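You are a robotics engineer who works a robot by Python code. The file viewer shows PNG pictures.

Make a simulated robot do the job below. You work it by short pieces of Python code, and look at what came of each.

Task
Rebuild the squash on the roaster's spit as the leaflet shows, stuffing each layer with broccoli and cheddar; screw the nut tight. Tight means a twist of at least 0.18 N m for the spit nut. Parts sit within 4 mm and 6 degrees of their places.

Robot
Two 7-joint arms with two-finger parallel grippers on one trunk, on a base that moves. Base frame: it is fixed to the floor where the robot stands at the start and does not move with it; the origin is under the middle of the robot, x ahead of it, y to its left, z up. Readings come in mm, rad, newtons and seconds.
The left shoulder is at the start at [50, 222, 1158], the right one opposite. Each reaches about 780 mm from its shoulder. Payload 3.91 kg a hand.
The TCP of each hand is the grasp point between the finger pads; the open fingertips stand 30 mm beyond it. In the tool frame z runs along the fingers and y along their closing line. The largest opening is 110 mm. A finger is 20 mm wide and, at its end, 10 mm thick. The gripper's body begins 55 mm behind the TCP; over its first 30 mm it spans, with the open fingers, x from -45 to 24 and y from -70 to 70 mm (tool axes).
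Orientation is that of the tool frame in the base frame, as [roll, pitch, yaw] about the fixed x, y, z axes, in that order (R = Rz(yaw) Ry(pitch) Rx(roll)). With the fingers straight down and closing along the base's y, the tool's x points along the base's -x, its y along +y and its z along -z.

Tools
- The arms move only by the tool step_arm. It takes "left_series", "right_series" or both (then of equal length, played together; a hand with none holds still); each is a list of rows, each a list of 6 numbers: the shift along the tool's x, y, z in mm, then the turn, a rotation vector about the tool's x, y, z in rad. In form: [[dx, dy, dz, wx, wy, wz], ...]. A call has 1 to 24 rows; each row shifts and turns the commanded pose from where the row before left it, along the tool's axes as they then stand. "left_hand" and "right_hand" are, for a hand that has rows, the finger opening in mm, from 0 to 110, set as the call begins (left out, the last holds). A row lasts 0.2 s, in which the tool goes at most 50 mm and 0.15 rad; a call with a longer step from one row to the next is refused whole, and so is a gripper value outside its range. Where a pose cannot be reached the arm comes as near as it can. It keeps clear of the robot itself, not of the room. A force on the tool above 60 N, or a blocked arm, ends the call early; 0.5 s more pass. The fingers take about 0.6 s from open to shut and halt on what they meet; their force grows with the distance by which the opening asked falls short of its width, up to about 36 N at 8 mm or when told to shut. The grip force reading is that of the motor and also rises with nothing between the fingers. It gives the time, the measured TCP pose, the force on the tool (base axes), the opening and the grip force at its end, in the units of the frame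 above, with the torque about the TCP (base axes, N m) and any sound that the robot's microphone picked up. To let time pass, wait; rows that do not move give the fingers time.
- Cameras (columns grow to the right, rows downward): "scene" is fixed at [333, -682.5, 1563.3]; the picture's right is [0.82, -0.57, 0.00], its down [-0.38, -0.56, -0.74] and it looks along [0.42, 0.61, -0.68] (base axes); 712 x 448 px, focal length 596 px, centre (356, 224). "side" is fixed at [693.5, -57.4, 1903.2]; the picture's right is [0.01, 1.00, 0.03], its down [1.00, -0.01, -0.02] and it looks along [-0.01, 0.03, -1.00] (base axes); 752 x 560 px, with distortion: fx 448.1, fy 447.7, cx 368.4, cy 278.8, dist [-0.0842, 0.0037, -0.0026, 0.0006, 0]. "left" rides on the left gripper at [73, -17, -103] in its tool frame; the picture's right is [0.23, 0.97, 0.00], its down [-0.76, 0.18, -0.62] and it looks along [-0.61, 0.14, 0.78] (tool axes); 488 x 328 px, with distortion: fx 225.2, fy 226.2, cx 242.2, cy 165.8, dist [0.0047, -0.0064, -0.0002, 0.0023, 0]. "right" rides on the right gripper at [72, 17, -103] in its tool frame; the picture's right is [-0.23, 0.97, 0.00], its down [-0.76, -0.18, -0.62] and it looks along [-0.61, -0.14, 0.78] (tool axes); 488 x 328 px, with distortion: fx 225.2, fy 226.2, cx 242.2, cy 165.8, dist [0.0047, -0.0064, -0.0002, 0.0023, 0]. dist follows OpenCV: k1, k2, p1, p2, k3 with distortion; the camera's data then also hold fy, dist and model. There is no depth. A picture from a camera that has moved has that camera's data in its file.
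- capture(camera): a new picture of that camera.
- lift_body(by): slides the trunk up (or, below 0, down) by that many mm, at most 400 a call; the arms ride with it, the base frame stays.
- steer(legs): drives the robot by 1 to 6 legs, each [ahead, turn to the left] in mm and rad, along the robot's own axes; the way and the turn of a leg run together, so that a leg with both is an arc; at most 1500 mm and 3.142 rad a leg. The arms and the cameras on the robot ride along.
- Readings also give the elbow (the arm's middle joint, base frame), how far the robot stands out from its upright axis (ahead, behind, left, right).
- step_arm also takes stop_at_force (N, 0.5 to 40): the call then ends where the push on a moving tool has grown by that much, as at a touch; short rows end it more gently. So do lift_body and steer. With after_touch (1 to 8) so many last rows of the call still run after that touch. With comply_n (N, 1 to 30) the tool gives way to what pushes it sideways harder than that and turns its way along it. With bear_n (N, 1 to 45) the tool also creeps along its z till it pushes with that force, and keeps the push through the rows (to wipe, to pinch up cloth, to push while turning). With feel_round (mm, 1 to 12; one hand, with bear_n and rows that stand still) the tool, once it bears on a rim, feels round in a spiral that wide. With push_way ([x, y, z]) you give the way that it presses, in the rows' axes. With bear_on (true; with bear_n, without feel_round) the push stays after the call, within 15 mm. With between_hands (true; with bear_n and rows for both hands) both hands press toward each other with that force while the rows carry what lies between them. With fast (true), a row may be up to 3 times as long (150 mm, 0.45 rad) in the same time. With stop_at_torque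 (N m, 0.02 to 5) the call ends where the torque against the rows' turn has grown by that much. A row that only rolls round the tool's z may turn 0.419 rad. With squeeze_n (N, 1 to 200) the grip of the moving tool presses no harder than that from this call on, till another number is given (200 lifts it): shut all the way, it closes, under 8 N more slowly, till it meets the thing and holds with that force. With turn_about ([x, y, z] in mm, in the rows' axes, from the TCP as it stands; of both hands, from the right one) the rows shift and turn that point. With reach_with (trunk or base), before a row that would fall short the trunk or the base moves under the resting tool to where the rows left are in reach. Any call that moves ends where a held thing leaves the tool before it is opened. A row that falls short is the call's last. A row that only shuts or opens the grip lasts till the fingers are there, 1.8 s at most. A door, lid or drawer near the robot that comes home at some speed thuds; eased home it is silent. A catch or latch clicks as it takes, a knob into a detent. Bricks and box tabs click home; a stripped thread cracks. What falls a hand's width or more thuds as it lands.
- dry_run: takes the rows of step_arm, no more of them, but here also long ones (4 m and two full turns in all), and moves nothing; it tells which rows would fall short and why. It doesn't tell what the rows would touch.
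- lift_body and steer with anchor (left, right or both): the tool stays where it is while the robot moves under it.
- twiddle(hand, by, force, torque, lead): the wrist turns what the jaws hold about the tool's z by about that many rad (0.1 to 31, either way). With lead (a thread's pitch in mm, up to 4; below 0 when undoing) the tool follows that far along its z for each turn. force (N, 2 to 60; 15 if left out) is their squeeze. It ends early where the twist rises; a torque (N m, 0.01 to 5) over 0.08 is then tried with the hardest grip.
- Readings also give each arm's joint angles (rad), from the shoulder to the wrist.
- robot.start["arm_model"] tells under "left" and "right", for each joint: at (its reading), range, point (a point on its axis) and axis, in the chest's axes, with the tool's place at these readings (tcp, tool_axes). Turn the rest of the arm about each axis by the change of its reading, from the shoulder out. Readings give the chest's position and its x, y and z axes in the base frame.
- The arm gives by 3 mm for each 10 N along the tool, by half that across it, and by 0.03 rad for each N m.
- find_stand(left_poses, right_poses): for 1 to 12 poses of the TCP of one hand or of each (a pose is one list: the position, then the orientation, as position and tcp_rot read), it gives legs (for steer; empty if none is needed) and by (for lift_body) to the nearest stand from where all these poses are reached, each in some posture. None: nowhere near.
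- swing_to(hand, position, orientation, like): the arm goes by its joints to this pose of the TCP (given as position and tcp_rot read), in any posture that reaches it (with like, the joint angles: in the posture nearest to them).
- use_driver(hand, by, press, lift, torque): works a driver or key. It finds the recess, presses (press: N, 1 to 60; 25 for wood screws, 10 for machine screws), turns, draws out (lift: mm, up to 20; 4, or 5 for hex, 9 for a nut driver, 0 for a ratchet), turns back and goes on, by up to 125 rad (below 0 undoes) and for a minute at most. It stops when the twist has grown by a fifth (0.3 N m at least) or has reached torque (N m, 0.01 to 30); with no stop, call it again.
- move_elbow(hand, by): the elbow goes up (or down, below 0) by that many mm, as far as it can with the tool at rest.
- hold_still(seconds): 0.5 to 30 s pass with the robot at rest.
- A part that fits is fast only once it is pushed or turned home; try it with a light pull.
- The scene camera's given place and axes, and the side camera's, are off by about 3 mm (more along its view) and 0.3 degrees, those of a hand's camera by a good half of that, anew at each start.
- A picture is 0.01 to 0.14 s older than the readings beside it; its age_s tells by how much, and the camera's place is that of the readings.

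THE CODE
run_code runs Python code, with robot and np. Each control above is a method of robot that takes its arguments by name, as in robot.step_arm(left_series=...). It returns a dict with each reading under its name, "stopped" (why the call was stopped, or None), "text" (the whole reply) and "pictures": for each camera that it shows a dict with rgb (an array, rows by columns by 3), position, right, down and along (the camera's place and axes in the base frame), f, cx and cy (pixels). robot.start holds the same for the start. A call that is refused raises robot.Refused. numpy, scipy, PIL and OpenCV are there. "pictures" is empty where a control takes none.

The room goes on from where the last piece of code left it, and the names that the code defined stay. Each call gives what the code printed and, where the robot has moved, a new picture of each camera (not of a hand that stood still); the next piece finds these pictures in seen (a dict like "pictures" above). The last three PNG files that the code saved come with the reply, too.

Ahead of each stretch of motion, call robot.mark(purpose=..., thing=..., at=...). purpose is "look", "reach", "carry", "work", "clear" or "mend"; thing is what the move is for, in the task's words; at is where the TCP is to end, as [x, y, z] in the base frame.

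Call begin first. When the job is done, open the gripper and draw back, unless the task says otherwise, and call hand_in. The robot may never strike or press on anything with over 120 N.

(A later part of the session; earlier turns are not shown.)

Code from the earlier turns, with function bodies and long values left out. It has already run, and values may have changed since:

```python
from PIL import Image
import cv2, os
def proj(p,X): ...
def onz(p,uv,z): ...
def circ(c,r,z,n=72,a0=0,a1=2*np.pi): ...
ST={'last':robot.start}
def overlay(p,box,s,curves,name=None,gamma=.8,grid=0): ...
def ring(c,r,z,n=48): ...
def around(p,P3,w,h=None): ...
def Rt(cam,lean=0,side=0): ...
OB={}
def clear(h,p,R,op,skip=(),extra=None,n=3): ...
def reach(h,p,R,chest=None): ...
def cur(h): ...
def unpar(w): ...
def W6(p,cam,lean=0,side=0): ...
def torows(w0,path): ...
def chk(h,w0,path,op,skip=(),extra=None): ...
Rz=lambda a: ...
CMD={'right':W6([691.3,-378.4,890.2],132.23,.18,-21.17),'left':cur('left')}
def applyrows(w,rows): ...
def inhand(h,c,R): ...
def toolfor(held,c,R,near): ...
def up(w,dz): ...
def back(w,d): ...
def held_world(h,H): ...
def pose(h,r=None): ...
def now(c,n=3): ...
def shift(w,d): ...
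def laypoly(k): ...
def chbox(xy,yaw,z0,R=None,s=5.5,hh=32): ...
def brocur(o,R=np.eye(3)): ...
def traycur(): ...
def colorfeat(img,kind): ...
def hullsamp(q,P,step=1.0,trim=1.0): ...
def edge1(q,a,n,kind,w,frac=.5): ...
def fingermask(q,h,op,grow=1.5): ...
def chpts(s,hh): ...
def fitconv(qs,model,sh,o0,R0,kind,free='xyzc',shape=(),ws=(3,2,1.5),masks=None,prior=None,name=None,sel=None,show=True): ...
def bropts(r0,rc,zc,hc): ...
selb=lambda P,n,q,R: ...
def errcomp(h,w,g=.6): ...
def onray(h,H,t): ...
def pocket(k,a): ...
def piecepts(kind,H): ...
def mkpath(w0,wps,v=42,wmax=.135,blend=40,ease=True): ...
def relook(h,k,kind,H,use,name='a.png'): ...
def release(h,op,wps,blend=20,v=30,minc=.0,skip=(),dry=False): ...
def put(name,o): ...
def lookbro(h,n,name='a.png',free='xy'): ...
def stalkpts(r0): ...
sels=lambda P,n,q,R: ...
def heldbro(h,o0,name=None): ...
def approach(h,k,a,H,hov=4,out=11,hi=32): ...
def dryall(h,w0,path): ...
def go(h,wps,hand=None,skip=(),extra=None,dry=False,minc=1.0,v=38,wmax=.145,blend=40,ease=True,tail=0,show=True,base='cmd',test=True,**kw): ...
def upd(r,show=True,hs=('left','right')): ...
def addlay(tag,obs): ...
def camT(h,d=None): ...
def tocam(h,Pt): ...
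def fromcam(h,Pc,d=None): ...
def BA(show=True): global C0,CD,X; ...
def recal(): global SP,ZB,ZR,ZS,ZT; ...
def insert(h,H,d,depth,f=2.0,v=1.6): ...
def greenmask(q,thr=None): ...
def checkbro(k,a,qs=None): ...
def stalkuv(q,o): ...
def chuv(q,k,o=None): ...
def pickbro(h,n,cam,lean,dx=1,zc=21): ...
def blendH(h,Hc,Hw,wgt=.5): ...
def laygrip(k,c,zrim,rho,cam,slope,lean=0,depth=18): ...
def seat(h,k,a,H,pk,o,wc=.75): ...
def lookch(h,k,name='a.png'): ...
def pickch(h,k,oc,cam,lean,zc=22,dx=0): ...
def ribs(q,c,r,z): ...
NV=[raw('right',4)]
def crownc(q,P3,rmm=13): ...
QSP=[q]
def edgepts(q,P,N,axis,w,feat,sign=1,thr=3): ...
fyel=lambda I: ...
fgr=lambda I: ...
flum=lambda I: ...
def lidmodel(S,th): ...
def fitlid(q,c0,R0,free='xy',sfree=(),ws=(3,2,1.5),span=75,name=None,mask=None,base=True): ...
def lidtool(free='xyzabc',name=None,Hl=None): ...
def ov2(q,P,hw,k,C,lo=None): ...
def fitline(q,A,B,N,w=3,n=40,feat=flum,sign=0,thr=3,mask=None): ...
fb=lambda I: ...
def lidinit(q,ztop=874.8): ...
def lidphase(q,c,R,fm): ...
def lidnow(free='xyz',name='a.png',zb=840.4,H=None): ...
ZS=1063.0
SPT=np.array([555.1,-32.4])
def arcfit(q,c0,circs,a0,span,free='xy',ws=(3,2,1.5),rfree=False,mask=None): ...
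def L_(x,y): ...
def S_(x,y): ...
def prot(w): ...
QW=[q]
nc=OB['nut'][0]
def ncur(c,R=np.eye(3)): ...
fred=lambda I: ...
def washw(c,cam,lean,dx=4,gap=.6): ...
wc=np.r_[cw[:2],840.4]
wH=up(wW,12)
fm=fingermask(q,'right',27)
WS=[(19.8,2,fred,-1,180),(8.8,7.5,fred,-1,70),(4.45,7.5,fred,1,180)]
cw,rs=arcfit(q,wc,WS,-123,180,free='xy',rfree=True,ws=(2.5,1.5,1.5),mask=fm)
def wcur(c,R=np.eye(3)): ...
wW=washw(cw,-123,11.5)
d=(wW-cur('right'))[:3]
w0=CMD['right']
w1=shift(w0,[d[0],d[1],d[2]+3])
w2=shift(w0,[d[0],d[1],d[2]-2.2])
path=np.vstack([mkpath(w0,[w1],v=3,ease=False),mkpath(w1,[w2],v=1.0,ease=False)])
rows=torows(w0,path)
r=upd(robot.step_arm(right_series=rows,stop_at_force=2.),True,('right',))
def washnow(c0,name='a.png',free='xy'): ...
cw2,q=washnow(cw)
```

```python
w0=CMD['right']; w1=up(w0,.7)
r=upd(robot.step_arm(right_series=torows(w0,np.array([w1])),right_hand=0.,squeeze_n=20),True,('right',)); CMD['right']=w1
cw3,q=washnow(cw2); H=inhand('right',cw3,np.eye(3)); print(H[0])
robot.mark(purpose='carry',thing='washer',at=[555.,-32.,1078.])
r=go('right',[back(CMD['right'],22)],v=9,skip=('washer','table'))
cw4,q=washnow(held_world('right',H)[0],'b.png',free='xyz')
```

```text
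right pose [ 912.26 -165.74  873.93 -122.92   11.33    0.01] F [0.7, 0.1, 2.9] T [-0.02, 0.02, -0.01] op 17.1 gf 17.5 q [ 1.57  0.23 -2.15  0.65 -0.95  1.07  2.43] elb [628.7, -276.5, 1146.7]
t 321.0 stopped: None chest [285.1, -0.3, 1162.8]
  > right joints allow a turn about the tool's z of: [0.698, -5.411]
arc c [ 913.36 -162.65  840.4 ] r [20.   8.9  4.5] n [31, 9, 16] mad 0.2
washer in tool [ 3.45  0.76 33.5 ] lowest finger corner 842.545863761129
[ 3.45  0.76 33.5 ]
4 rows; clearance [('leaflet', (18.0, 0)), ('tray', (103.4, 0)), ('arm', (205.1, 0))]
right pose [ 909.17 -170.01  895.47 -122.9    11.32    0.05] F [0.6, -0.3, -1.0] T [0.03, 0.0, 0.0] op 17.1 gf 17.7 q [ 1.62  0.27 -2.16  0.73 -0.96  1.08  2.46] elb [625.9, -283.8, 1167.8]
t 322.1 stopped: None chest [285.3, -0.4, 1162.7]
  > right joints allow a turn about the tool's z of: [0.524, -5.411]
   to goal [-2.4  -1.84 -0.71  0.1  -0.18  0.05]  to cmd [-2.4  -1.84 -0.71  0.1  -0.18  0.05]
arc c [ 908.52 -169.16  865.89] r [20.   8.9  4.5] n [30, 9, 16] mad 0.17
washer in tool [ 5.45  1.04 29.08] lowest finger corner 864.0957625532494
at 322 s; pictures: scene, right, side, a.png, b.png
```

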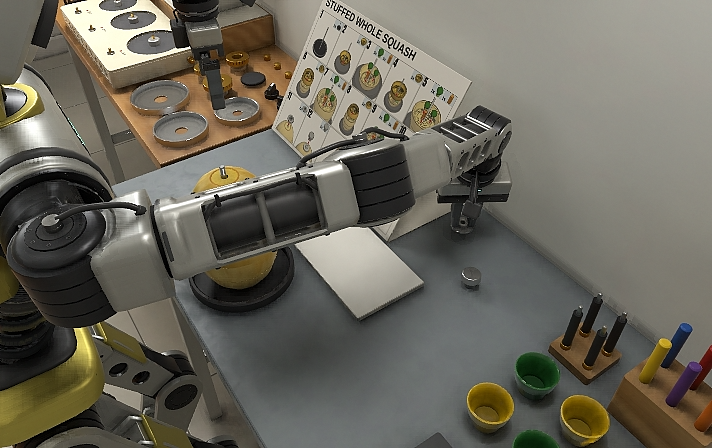

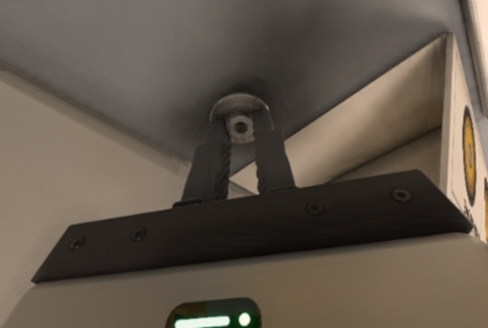

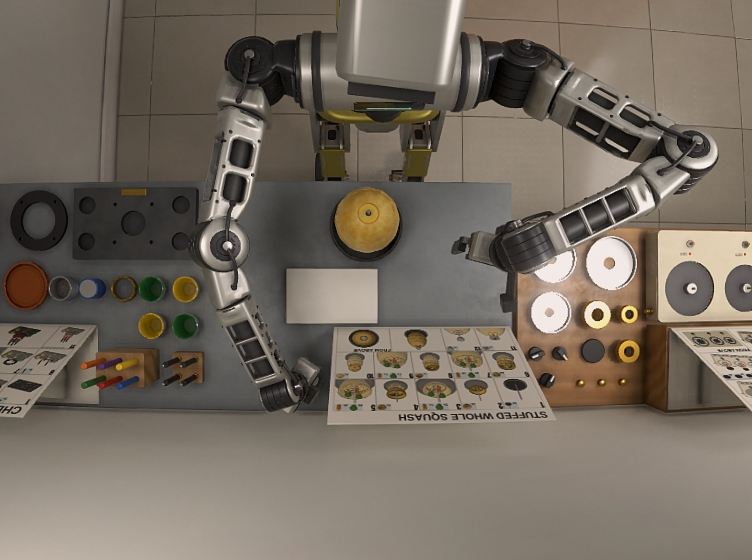

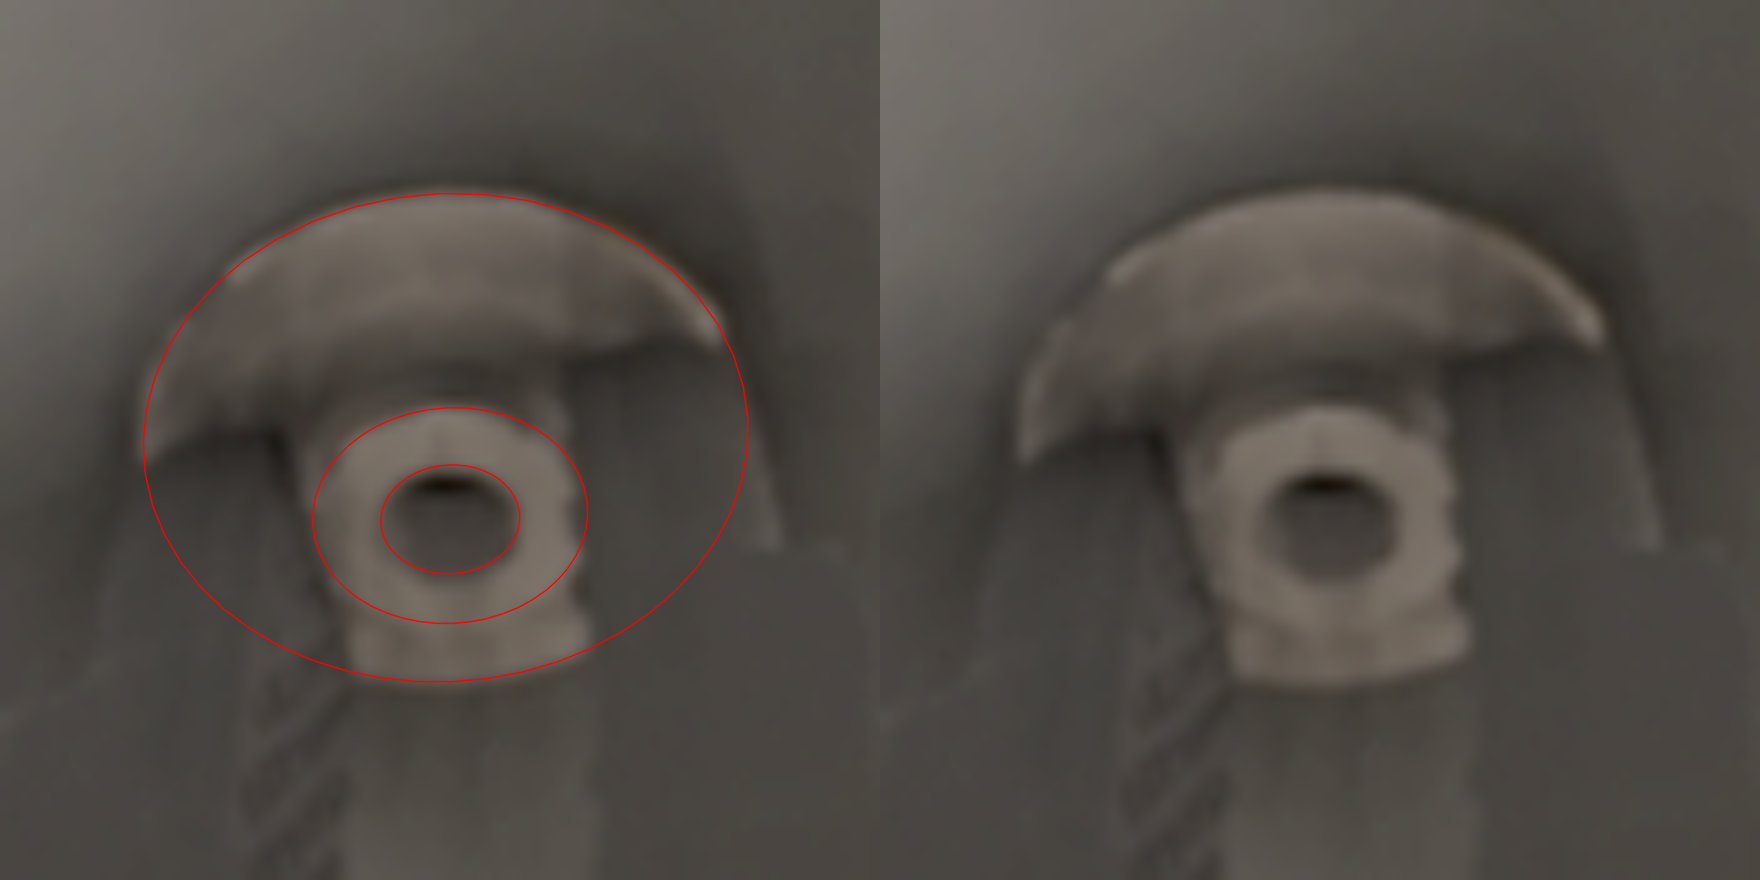

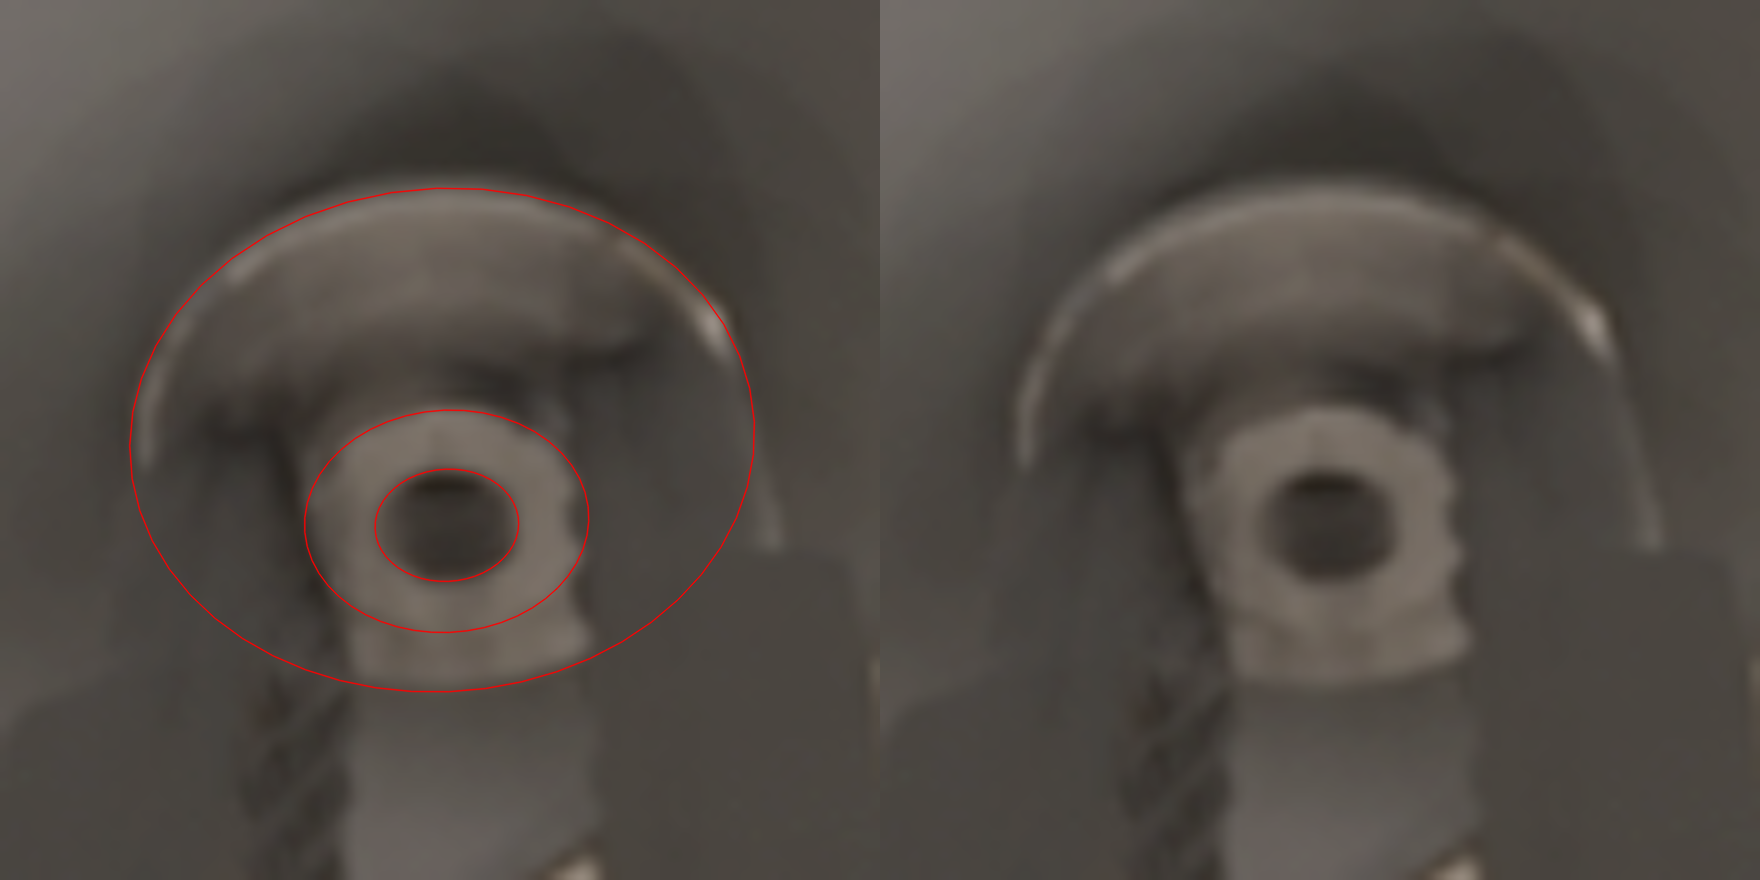

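```python
H=(np.array([3.25,.6,33.5]),H[1]); del OB['washer']
ex=H[0]+np.vstack([circ((0,0),r_,0,int(8+r_)) for r_ in (5,12,20)])@H[1].T
w0=CMD['right']; camW=-35
wP=toolfor(H,np.r_[SPT,ZS+30],Rz(camW-cur('right')[3]),camW); print(wP)
wps=[W6([868,-205,985],-115,11.3),W6([690,-135,1132],-70,11.3),up(wP,6),wP]
p=go('right',wps,dry=True,extra=ex,blend=[50,70,8],v=40)
print(robot.dry_run(right_series=torows(w0,np.vstack([p[::2],wP,up(wP,-48)])))['text'])
```

```text
[ 558.22  -33.86 1126.49  -35.01   11.33    0.01]
16 rows; clearance [('leaflet', (21.2, 0)), ('spit', (30.0, 15)), ('table', (33.8, 0)), ('tray', (103.3, 1)), ('arm', (185.3, 15))]
every row is in reach
every row is in reach
at 322 s; pictures: scene, side
```

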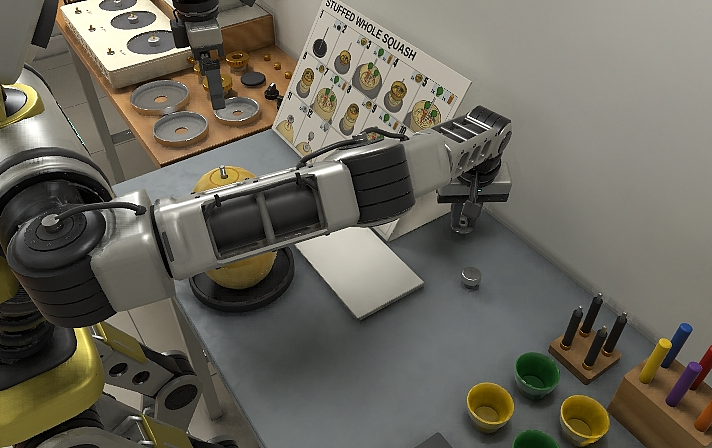

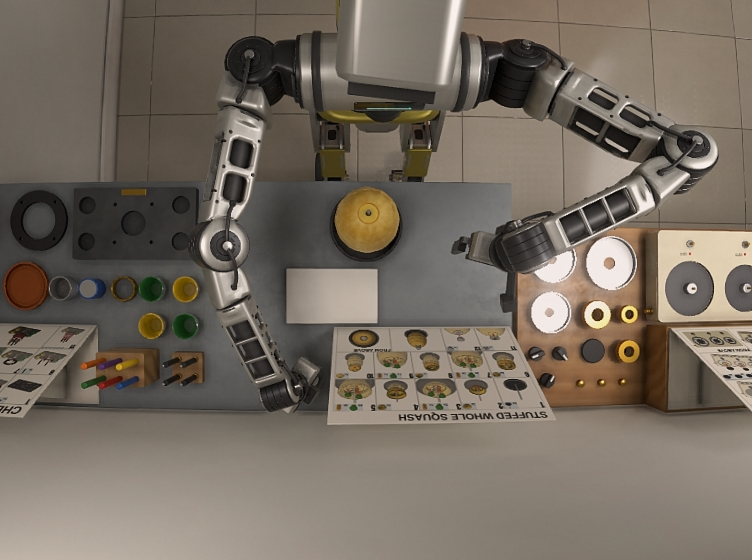

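```python
r=go('right',wps,extra=ex,blend=[50,70,8],v=40,tail=1)
def spitnow(name='a.png',span=100):
    q=now('right',6); fm=fingermask(q,'right',ST['last']['right_opening'])
    a0=cur('right')[3]-8; o,Rw=held_world('right',H)
    hull=np.zeros(fm.shape,np.uint8); cv2.fillPoly(hull,[np.round(proj(q,ring(o,21.5,o[2]+1))).astype(np.int32)],1); fm=fm|(hull>0)
    cl,_=arcfit(q,OB['lid'][0],[(18.5,34.45,fgr,-1,span),(20.7,34.45,fgr,1,span)],a0,span,free='xy',ws=(2.5,1.2,1.),mask=fm)
    return q,cl,o
q,cl,o=spitnow(span=150)
sp=np.r_[SPT+(cl-OB['lid'][0])[:2],0]
C=[ring(cl,18.5,1044.95),ring(cl,5.15,1044.95),ring(sp,4,1050),ring(sp,2.8,ZS)]+[ring(o,r_,o[2]+z_) for r_,z_ in [(20,2),(4.5,7.9)]]
bx=around(q,np.r_[SPT,1065],50)
Image.fromarray(np.hstack([overlay(q,bx,9,C,gamma=.8),overlay(q,bx,9,[],gamma=.8)])).save('a.png'); print(o,cl,sp)
```

```text
17 rows; clearance [('leaflet', (21.2, 0)), ('spit', (30.0, 15)), ('table', (33.8, 0)), ('tray', (103.3, 1)), ('arm', (185.3, 15))]
right pose [ 557.51  -35.36 1126.89  -35.03   11.55   -0.44] F [-0.2, 0.6, -0.7] T [-0.01, 0.02, 0.01] op 17.1 gf 17.2 q [ 2.29  0.48 -1.76  2.04 -0.75  1.36  2.05] elb [543.2, -339.9, 1335.9]
t 325.8 stopped: None chest [283.4, -1.4, 1160.0]
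  > right joints allow a turn about the tool's z of: [1.745, -5.411]
   to goal [-0.71 -1.49  0.4  -0.02  0.22 -0.45]  to cmd [-0.71 -1.49  0.4  -0.02  0.22 -0.45]
arc c [ 556.07  -33.3  1010.5 ] r [18.5 20.7] n [48, 54] mad 0.13
[ 554.13  -34.04 1093.42] [ 556.07  -33.3  1010.5 ] [555.37 -33.1    0.  ]
at 326 s; pictures: scene, right, side, a.png
```

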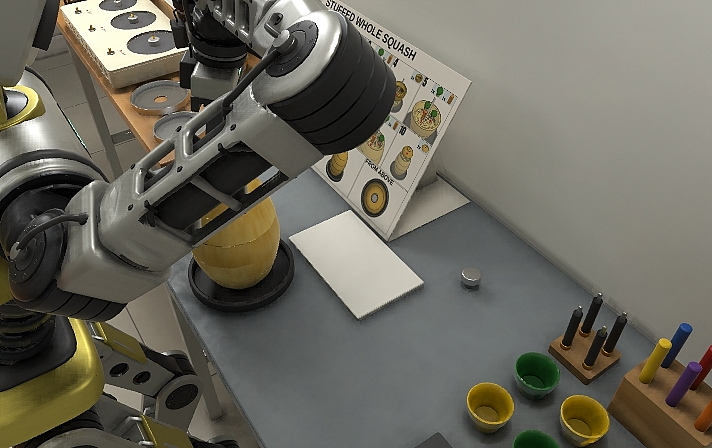

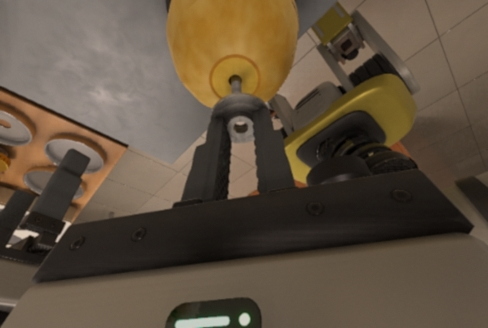

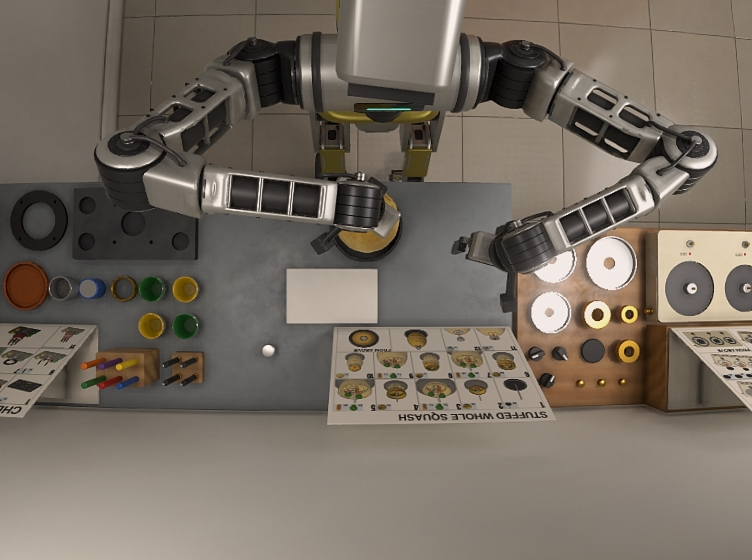

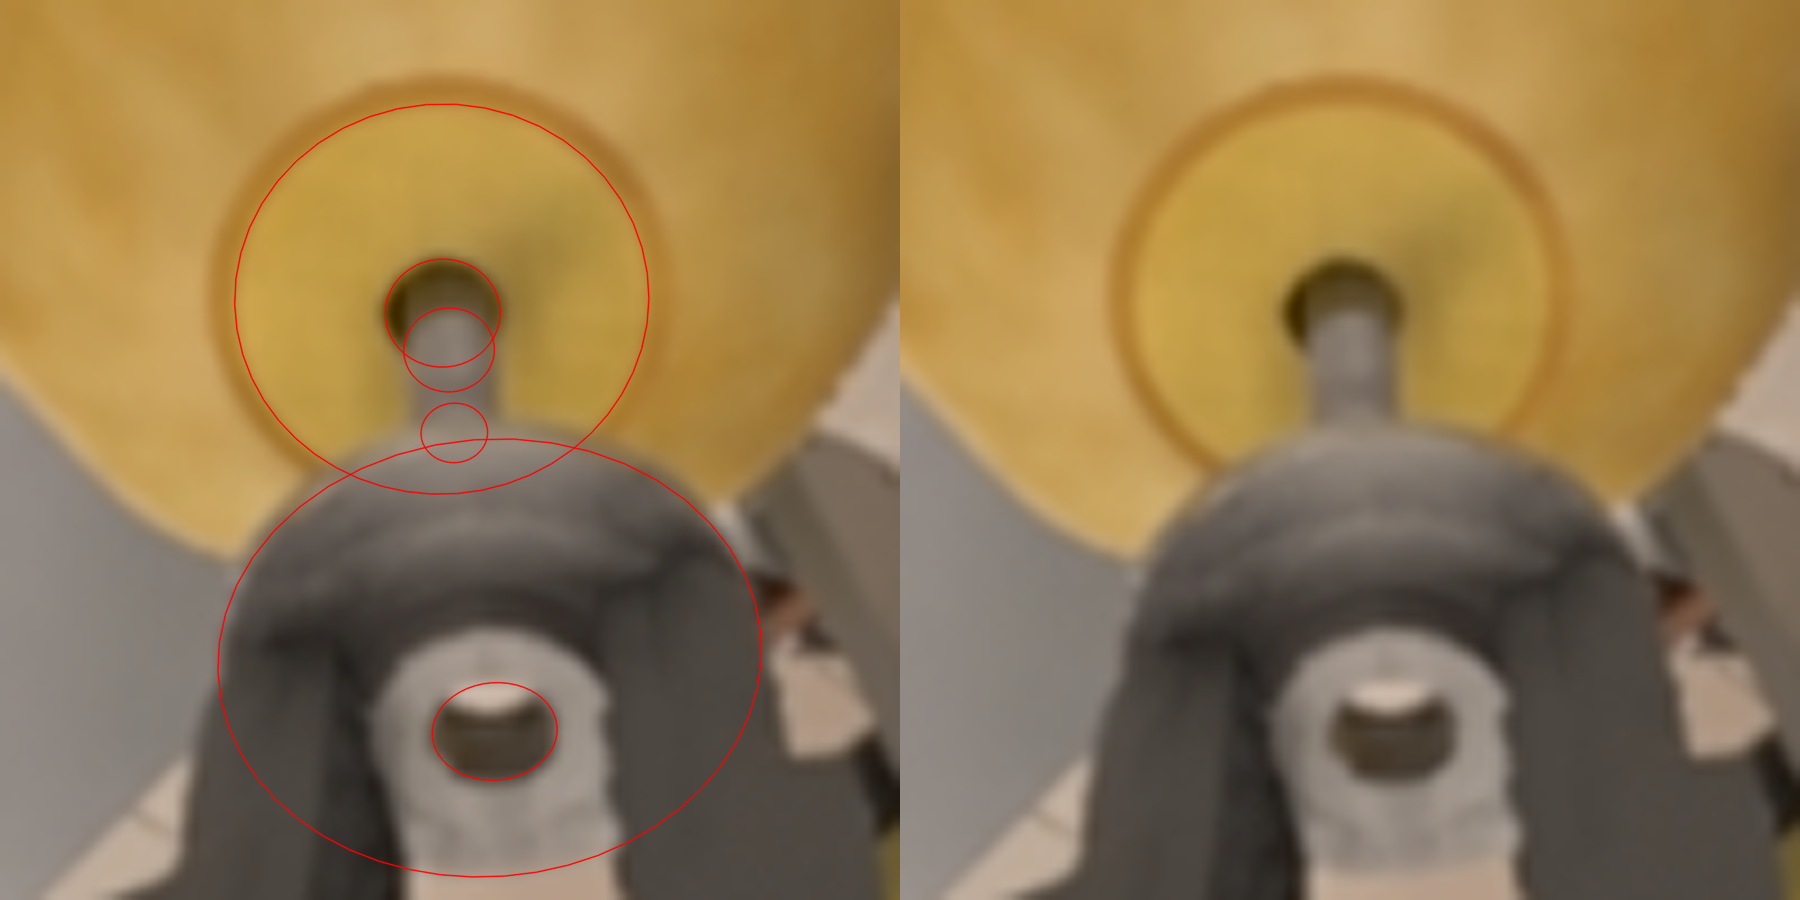

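```python
DSP=np.array([-.82,.05])   # spit relative to the lid's ring
d=cl[:2]+DSP-o[:2]; print(d)
r=go('right',[shift(CMD['right'],[d[0]*.7,d[1]*.7,ZS+3-o[2]])],v=7,extra=ex,tail=1)
def showW(q,cl,o,name='a.png'):
    sp=np.r_[cl[:2]+DSP,0]
    C=[ring(cl,18.5,1044.95),ring(cl,5.15,1044.95),ring(sp,2.8,ZS)]+[ring(o,r_,o[2]+z_) for r_,z_ in [(20,2),(4.5,7.9)]]
    bx=around(q,np.r_[SPT,1058],50)
    Image.fromarray(np.hstack([overlay(q,bx,9,C,gamma=.8),overlay(q,bx,9,[],gamma=.8)])).save(name); print('washer',o,'spit-washer',sp[:2]-o[:2])
q,cl,o=spitnow(span=90); showW(q,cl,o)
```

```text
[1.11 0.78]
6 rows; clearance [('spit', (2.6, 4)), ('lid', (20.7, 4)), ('arm', (163.8, 4)), ('table', (225.0, 4)), ('tray', (228.9, 4))]
right pose [ 557.36  -34.97 1099.23  -35.04   11.55   -0.46] F [-0.3, -0.6, 0.3] T [0.0, -0.01, -0.01] op 17.1 gf 17.3 q [ 2.25  0.47 -1.8   2.09 -0.81  1.29  2.06] elb [551.0, -339.2, 1326.5]
t 327.5 stopped: None chest [283.5, -1.4, 1160.0]
  > right joints allow a turn about the tool's z of: [1.745, -5.411]
   to goal [-1.64 -1.65  0.17 -0.03  0.22 -0.48]  to cmd [-1.64 -1.65  0.17 -0.03  0.22 -0.48]
arc c [ 555.79  -33.05 1010.5 ] r [18.5 20.7] n [32, 37] mad 0.18
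washer [ 553.97  -33.66 1065.77] spit-washer [1.   0.65]
at 328 s; pictures: scene, right, side, a.png
```

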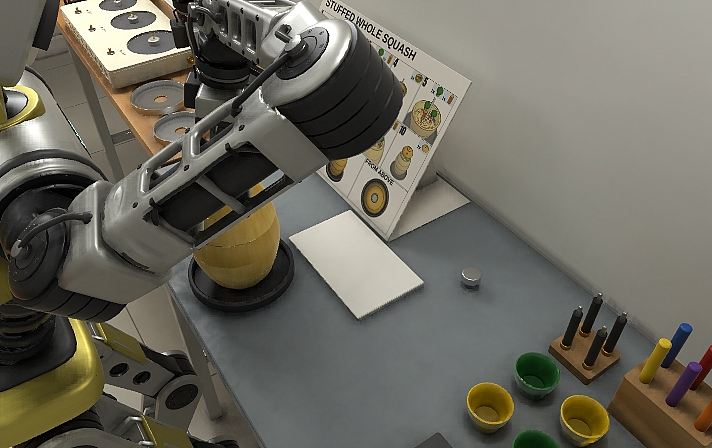

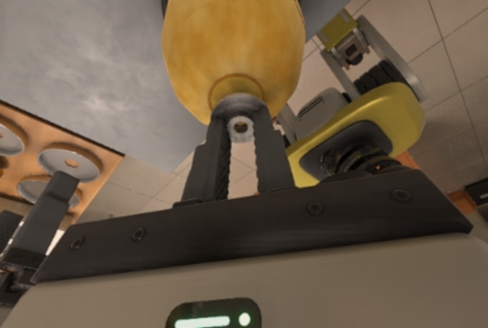

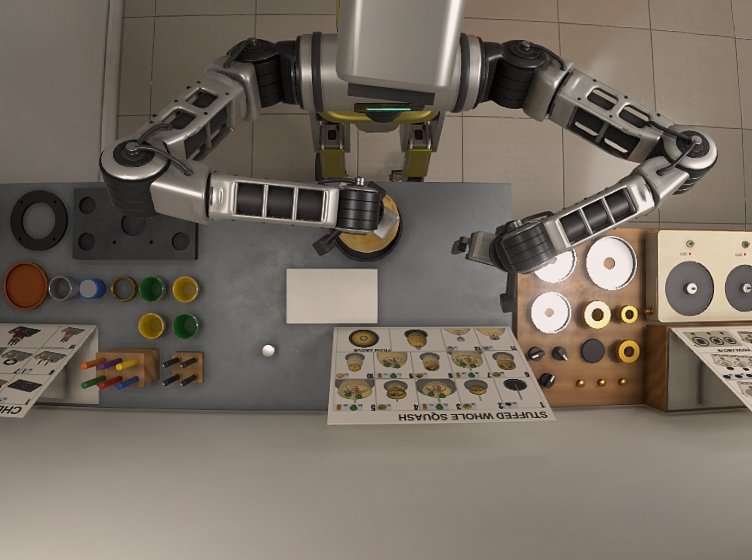

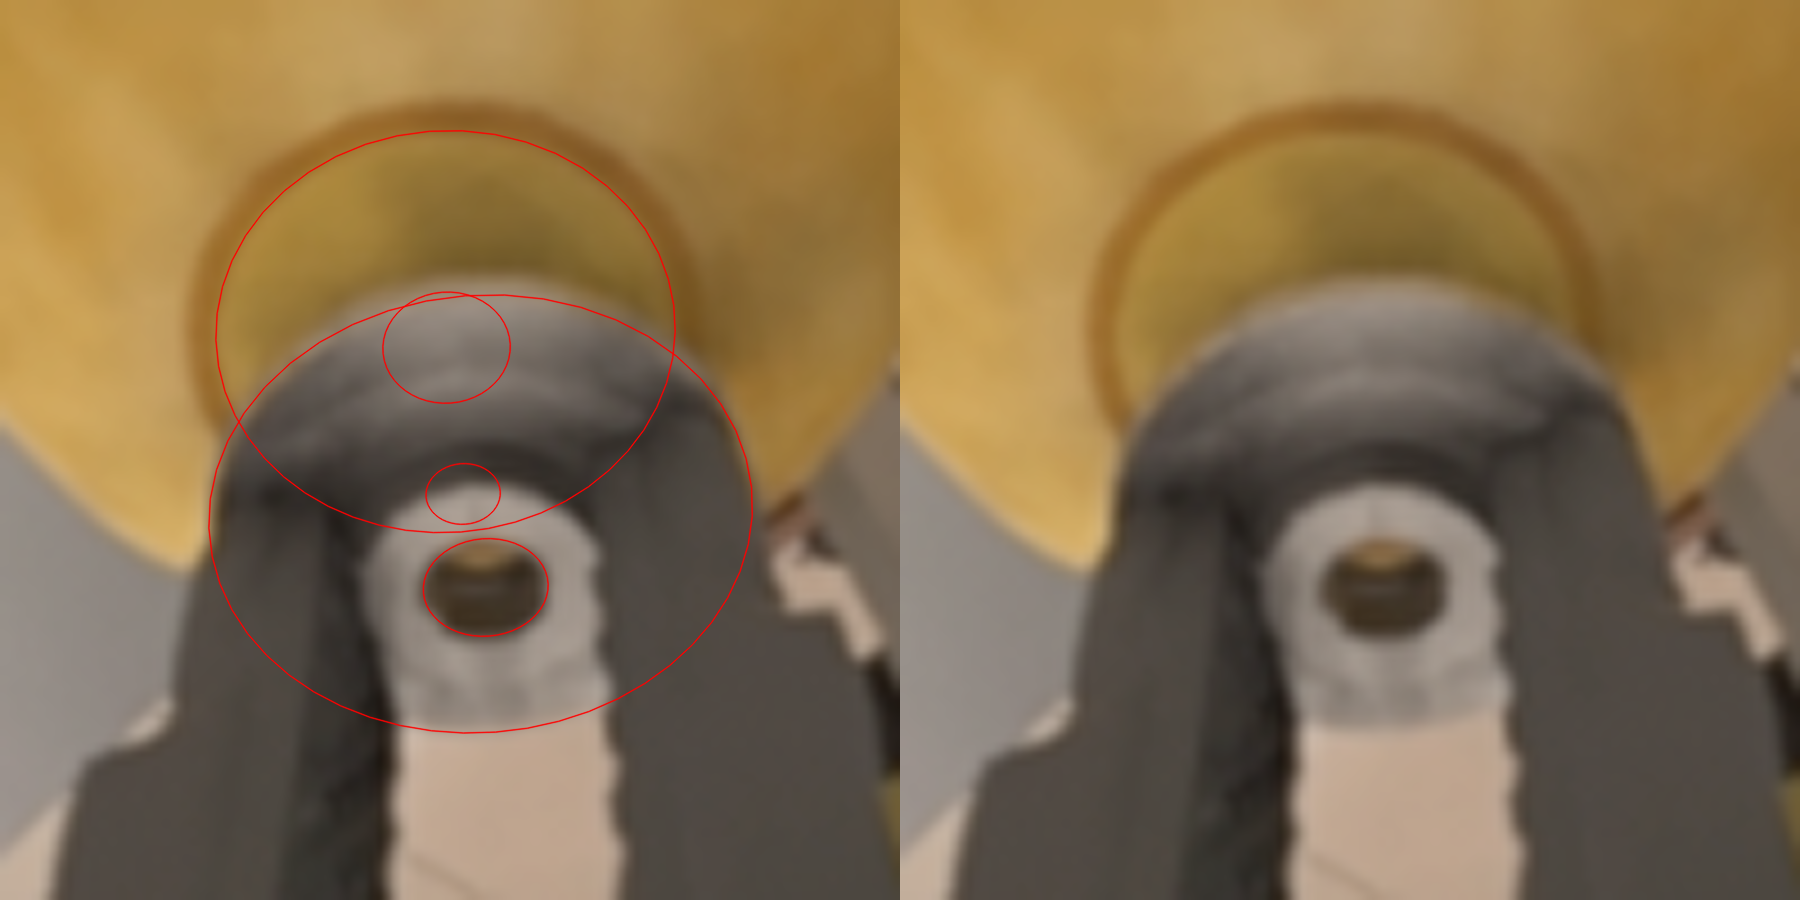

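```python
w0=CMD['right']; w1=shift(w0,[.9,.55,-.6]); w2=shift(w0,[.9,.55,1044.95-o[2]-2])
path=np.vstack([w1,mkpath(w1,[w2],v=1.6,ease=False)]); rows=torows(w0,path); print(len(rows))
r=upd(robot.step_arm(right_series=rows,stop_at_force=2.5),True,('right',)); CMD['right']=cur('right') if r['stopped'] else applyrows(w0,rows)
q=now('right',6); o,Rw=held_world('right',H); showW(q,cl,o)
```

```text
15
right pose [ 558.44  -34.12 1078.09  -35.1    11.55   -0.45] F [-0.5, -0.8, -0.1] T [0.04, 0.0, 0.01] op 17.1 gf 17.4 q [ 2.22  0.46 -1.83  2.11 -0.86  1.24  2.08] elb [560.1, -336.9, 1321.7]
t 331.1 stopped: stopped in row 15 (right hand): the force on the tool changed by as much as was asked; the commanded pose now lies on the row's line, as far along as the tool got chest [283.4, -1.4, 1160.0]
  > right joints allow a turn about the tool's z of: [1.92, -5.411]
  > stopped in row 15 (right hand): the force on the tool changed by as much as was asked; the commanded pose now lies on the row's line, as far along as the tool got
washer [ 555.06  -32.8  1044.62] spit-washer [-0.09 -0.2 ]
at 331 s; pictures: scene, right, side, a.png
```

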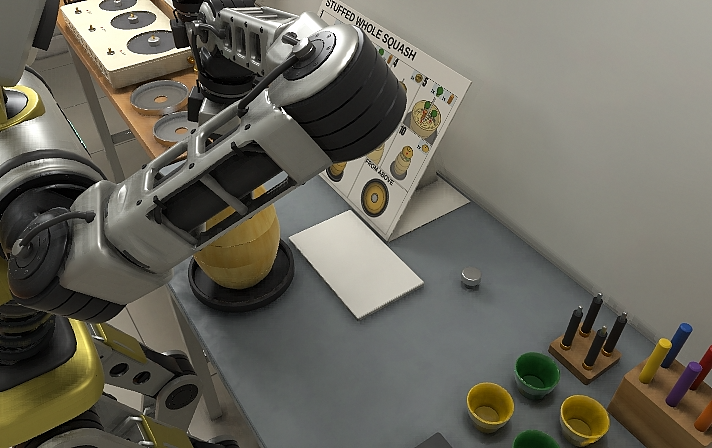

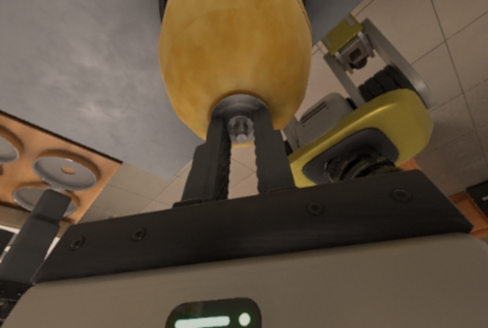

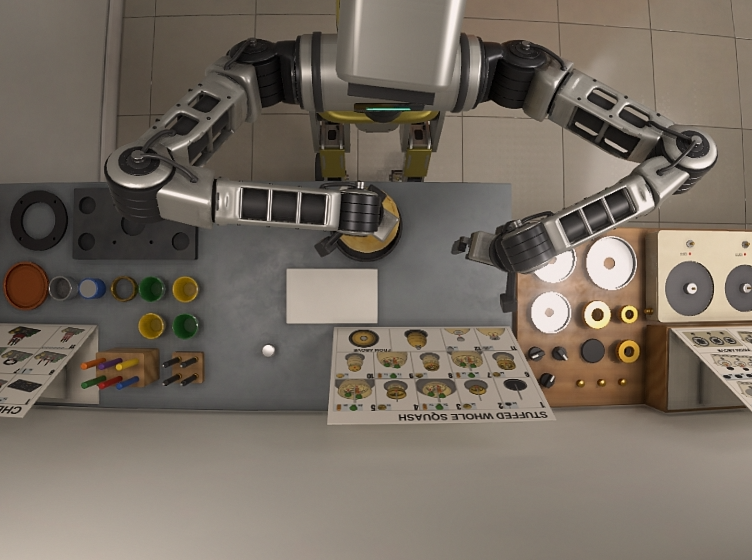

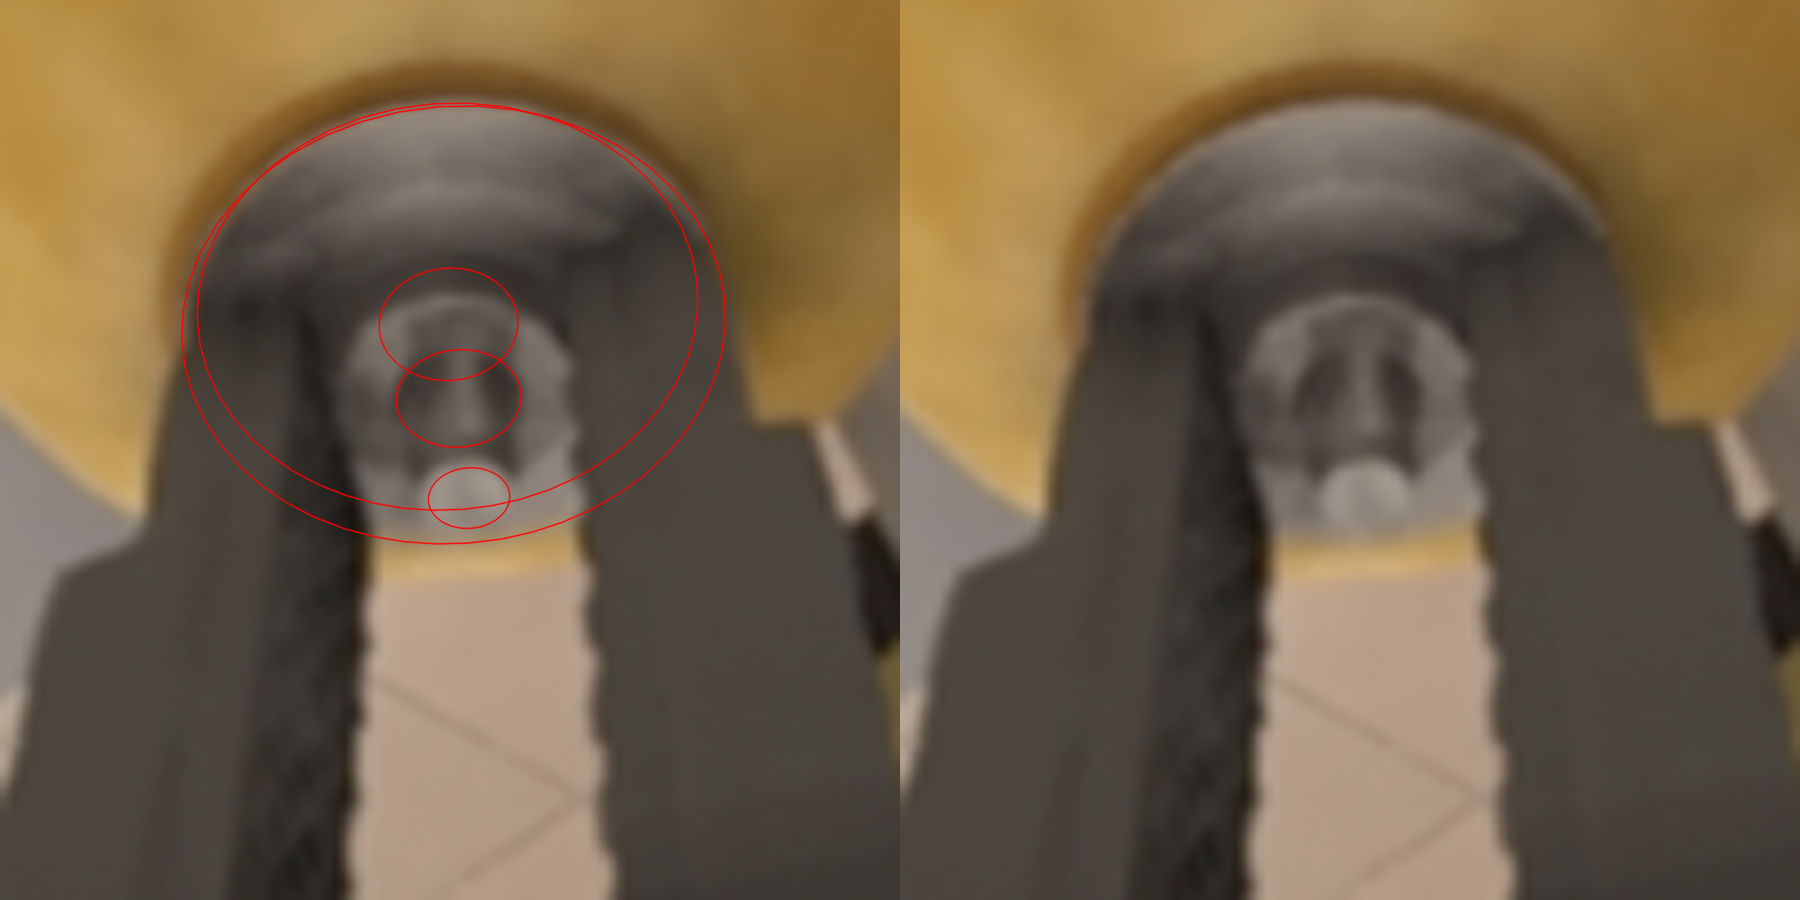

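```python
OB['washerp']=(np.array([555.1,-32.5,1044.9]),np.array([[0,0],[20,0],[20,2],[9,2],[9,8],[0,8]]))
q0=QW[0]; bx=around(q0,nc+[0,0,15],26)
V=np.array([(478,200),(608,275),(675,385),(665,660),(555,745),(425,765),(300,695),(220,575),(255,310),(350,220)])/16-.5+bx[:2]
for z in (864,866,868):
    P=onz(q0,V,z)[:,:2]; A=np.c_[2*P,np.ones(len(P))]; s=np.linalg.lstsq(A,(P**2).sum(1),rcond=None)[0]; cc_=s[:2]
    print(z,cc_,np.linalg.norm(P-cc_,axis=1).round(1),(np.degrees(np.arctan2(*(P-cc_).T[::-1]))%30).round(0))
qc=now('scene',10); qs=now('side',10)
def ncur(c,R=np.eye(3),N=[(10,0),(15.3,13),(15.3,24),(14.3,25)]): return [c+ring(np.zeros(3),r_,z_)@R.T for r_,z_ in N]
nc1=np.array([843.8,-261.9,840.4])
T=[cv2.resize(overlay(qq,around(qq,nc1+[0,0,12],hw),16,ncur(nc1),gamma=.8),(600,600)) for qq,hw in [(qc,18),(NV[0],22),(qs,12)]]
Image.fromarray(np.hstack(T)).save('c.png')
```

```text
864 [ 841.72 -261.34] [15.  14.5 14.1 14.9 14.5 14.8 14.5 14.6 14.4 14.8] [ 1. 30.  3.  3.  0. 29. 26. 24. 27. 29.]
866 [ 842.02 -261.86] [14.9 14.4 14.  14.8 14.4 14.7 14.3 14.5 14.3 14.7] [ 1. 30.  3.  3.  0. 29. 26. 24. 27. 29.]
868 [ 842.32 -262.37] [14.7 14.3 13.9 14.7 14.2 14.5 14.2 14.3 14.1 14.6] [ 1. 30.  3.  3.  0. 29. 26. 24. 27. 29.]
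at 331 s; pictures: c.png
```

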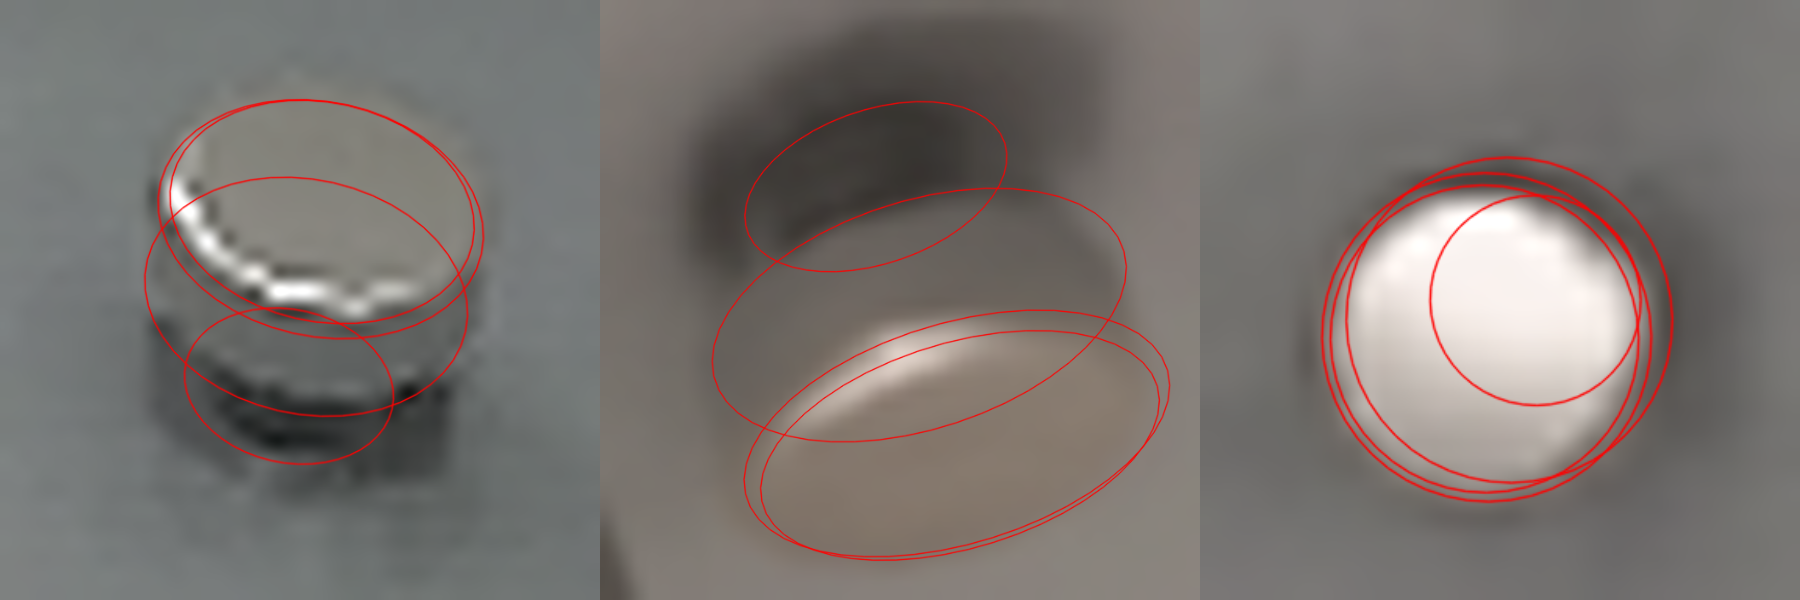

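```python
nc=np.array([842.9,-262.,840.4]); OB['nut']=(nc,np.array([[0,0],[10,0],[10,13],[15.6,13],[15.6,26],[0,26]]))
w0=CMD['right']; wb=back(w0,30)
wH=W6([nc[0],nc[1],905],74)
wps=[wb,W6([680,-150,1100],10,6),W6([nc[0]-6,nc[1]+4,975],66,1),wH]
path=mkpath(w0,wps,40,.145,[14,70,40]); print(len(path),chk('right',up(w0,1),path,lambda t:30+min(13,8*t),skip=('washerp',))); print(dryall('right',w0,path))
robot.mark(purpose='clear',thing='washer',at=list(map(float,wb[:3])))
r=release('right',43,[back(w0,24)],skip=('washerp',),v=16)
q=now('right',6); QSP.append(q)
robot.mark(purpose='reach',thing='spit nut',at=[nc[0],nc[1],881.5])
r=go('right',[back(w0,38)]+wps[1:],v=40,blend=[10,70,40],tail=1)
Image.fromarray(overlay(q,around(q,np.r_[SPT,1052],50),9,[],gamma=.8)).save('b.png')
q=now('right',8)
Image.fromarray(np.hstack([overlay(q,around(q,nc+[0,0,18],36),12,ncur(nc,N=[(10,0),(15.5,13),(15.5,25),(14.5,26)]),gamma=.8),overlay(q,around(q,nc+[0,0,18],36),12,[],gamma=.8)])).save('a.png')
```

```text
18 [('nut', (10.4, 17)), ('spit', (14.2, 0)), ('lid', (15.0, 0)), ('table', (34.4, 17)), ('tray', (45.6, 17))]
every row is in reach
release clearance [('lid', (9.0, 0)), ('spit', (16.7, 0)), ('arm', (153.1, 0)), ('table', (213.1, 0)), ('tray', (216.1, 0))]
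right pose [ 560.73  -37.24 1101.44  -35.13   11.55   -0.41] F [-0.2, 0.5, -0.3] T [-0.03, 0.0, -0.01] op 43.0 gf 0.1 q [ 2.25  0.48 -1.79  2.08 -0.81  1.31  2.06] elb [550.9, -342.2, 1326.1]
t 332.8 stopped: None chest [283.5, -1.4, 1160.0]
  > right joints allow a turn about the tool's z of: [1.745, -5.411]
19 rows; clearance [('nut', (10.4, 17)), ('spit', (27.5, 0)), ('washerp', (33.8, 0)), ('table', (34.4, 17)), ('lid', (37.3, 0))]
right pose [ 843.71 -261.51  906.18   74.19   -0.3    -0.22] F [-0.9, 0.0, 0.0] T [0.01, 0.02, -0.03] op 43.0 gf 0.0 q [ 1.58  0.63 -1.82  1.14 -1.46  1.34 -0.79] elb [586.5, -380.2, 1154.2]
t 336.9 stopped: None chest [283.5, -1.3, 1160.1]
  > right joints allow a turn about the tool's z of: [3.84, -2.094]
   to goal [ 0.81  0.49  1.18  0.19 -0.3  -0.22]  to cmd [ 0.81  0.49  1.18  0.19 -0.3  -0.22]
at 337 s; pictures: scene, right, side, b.png, a.png
```

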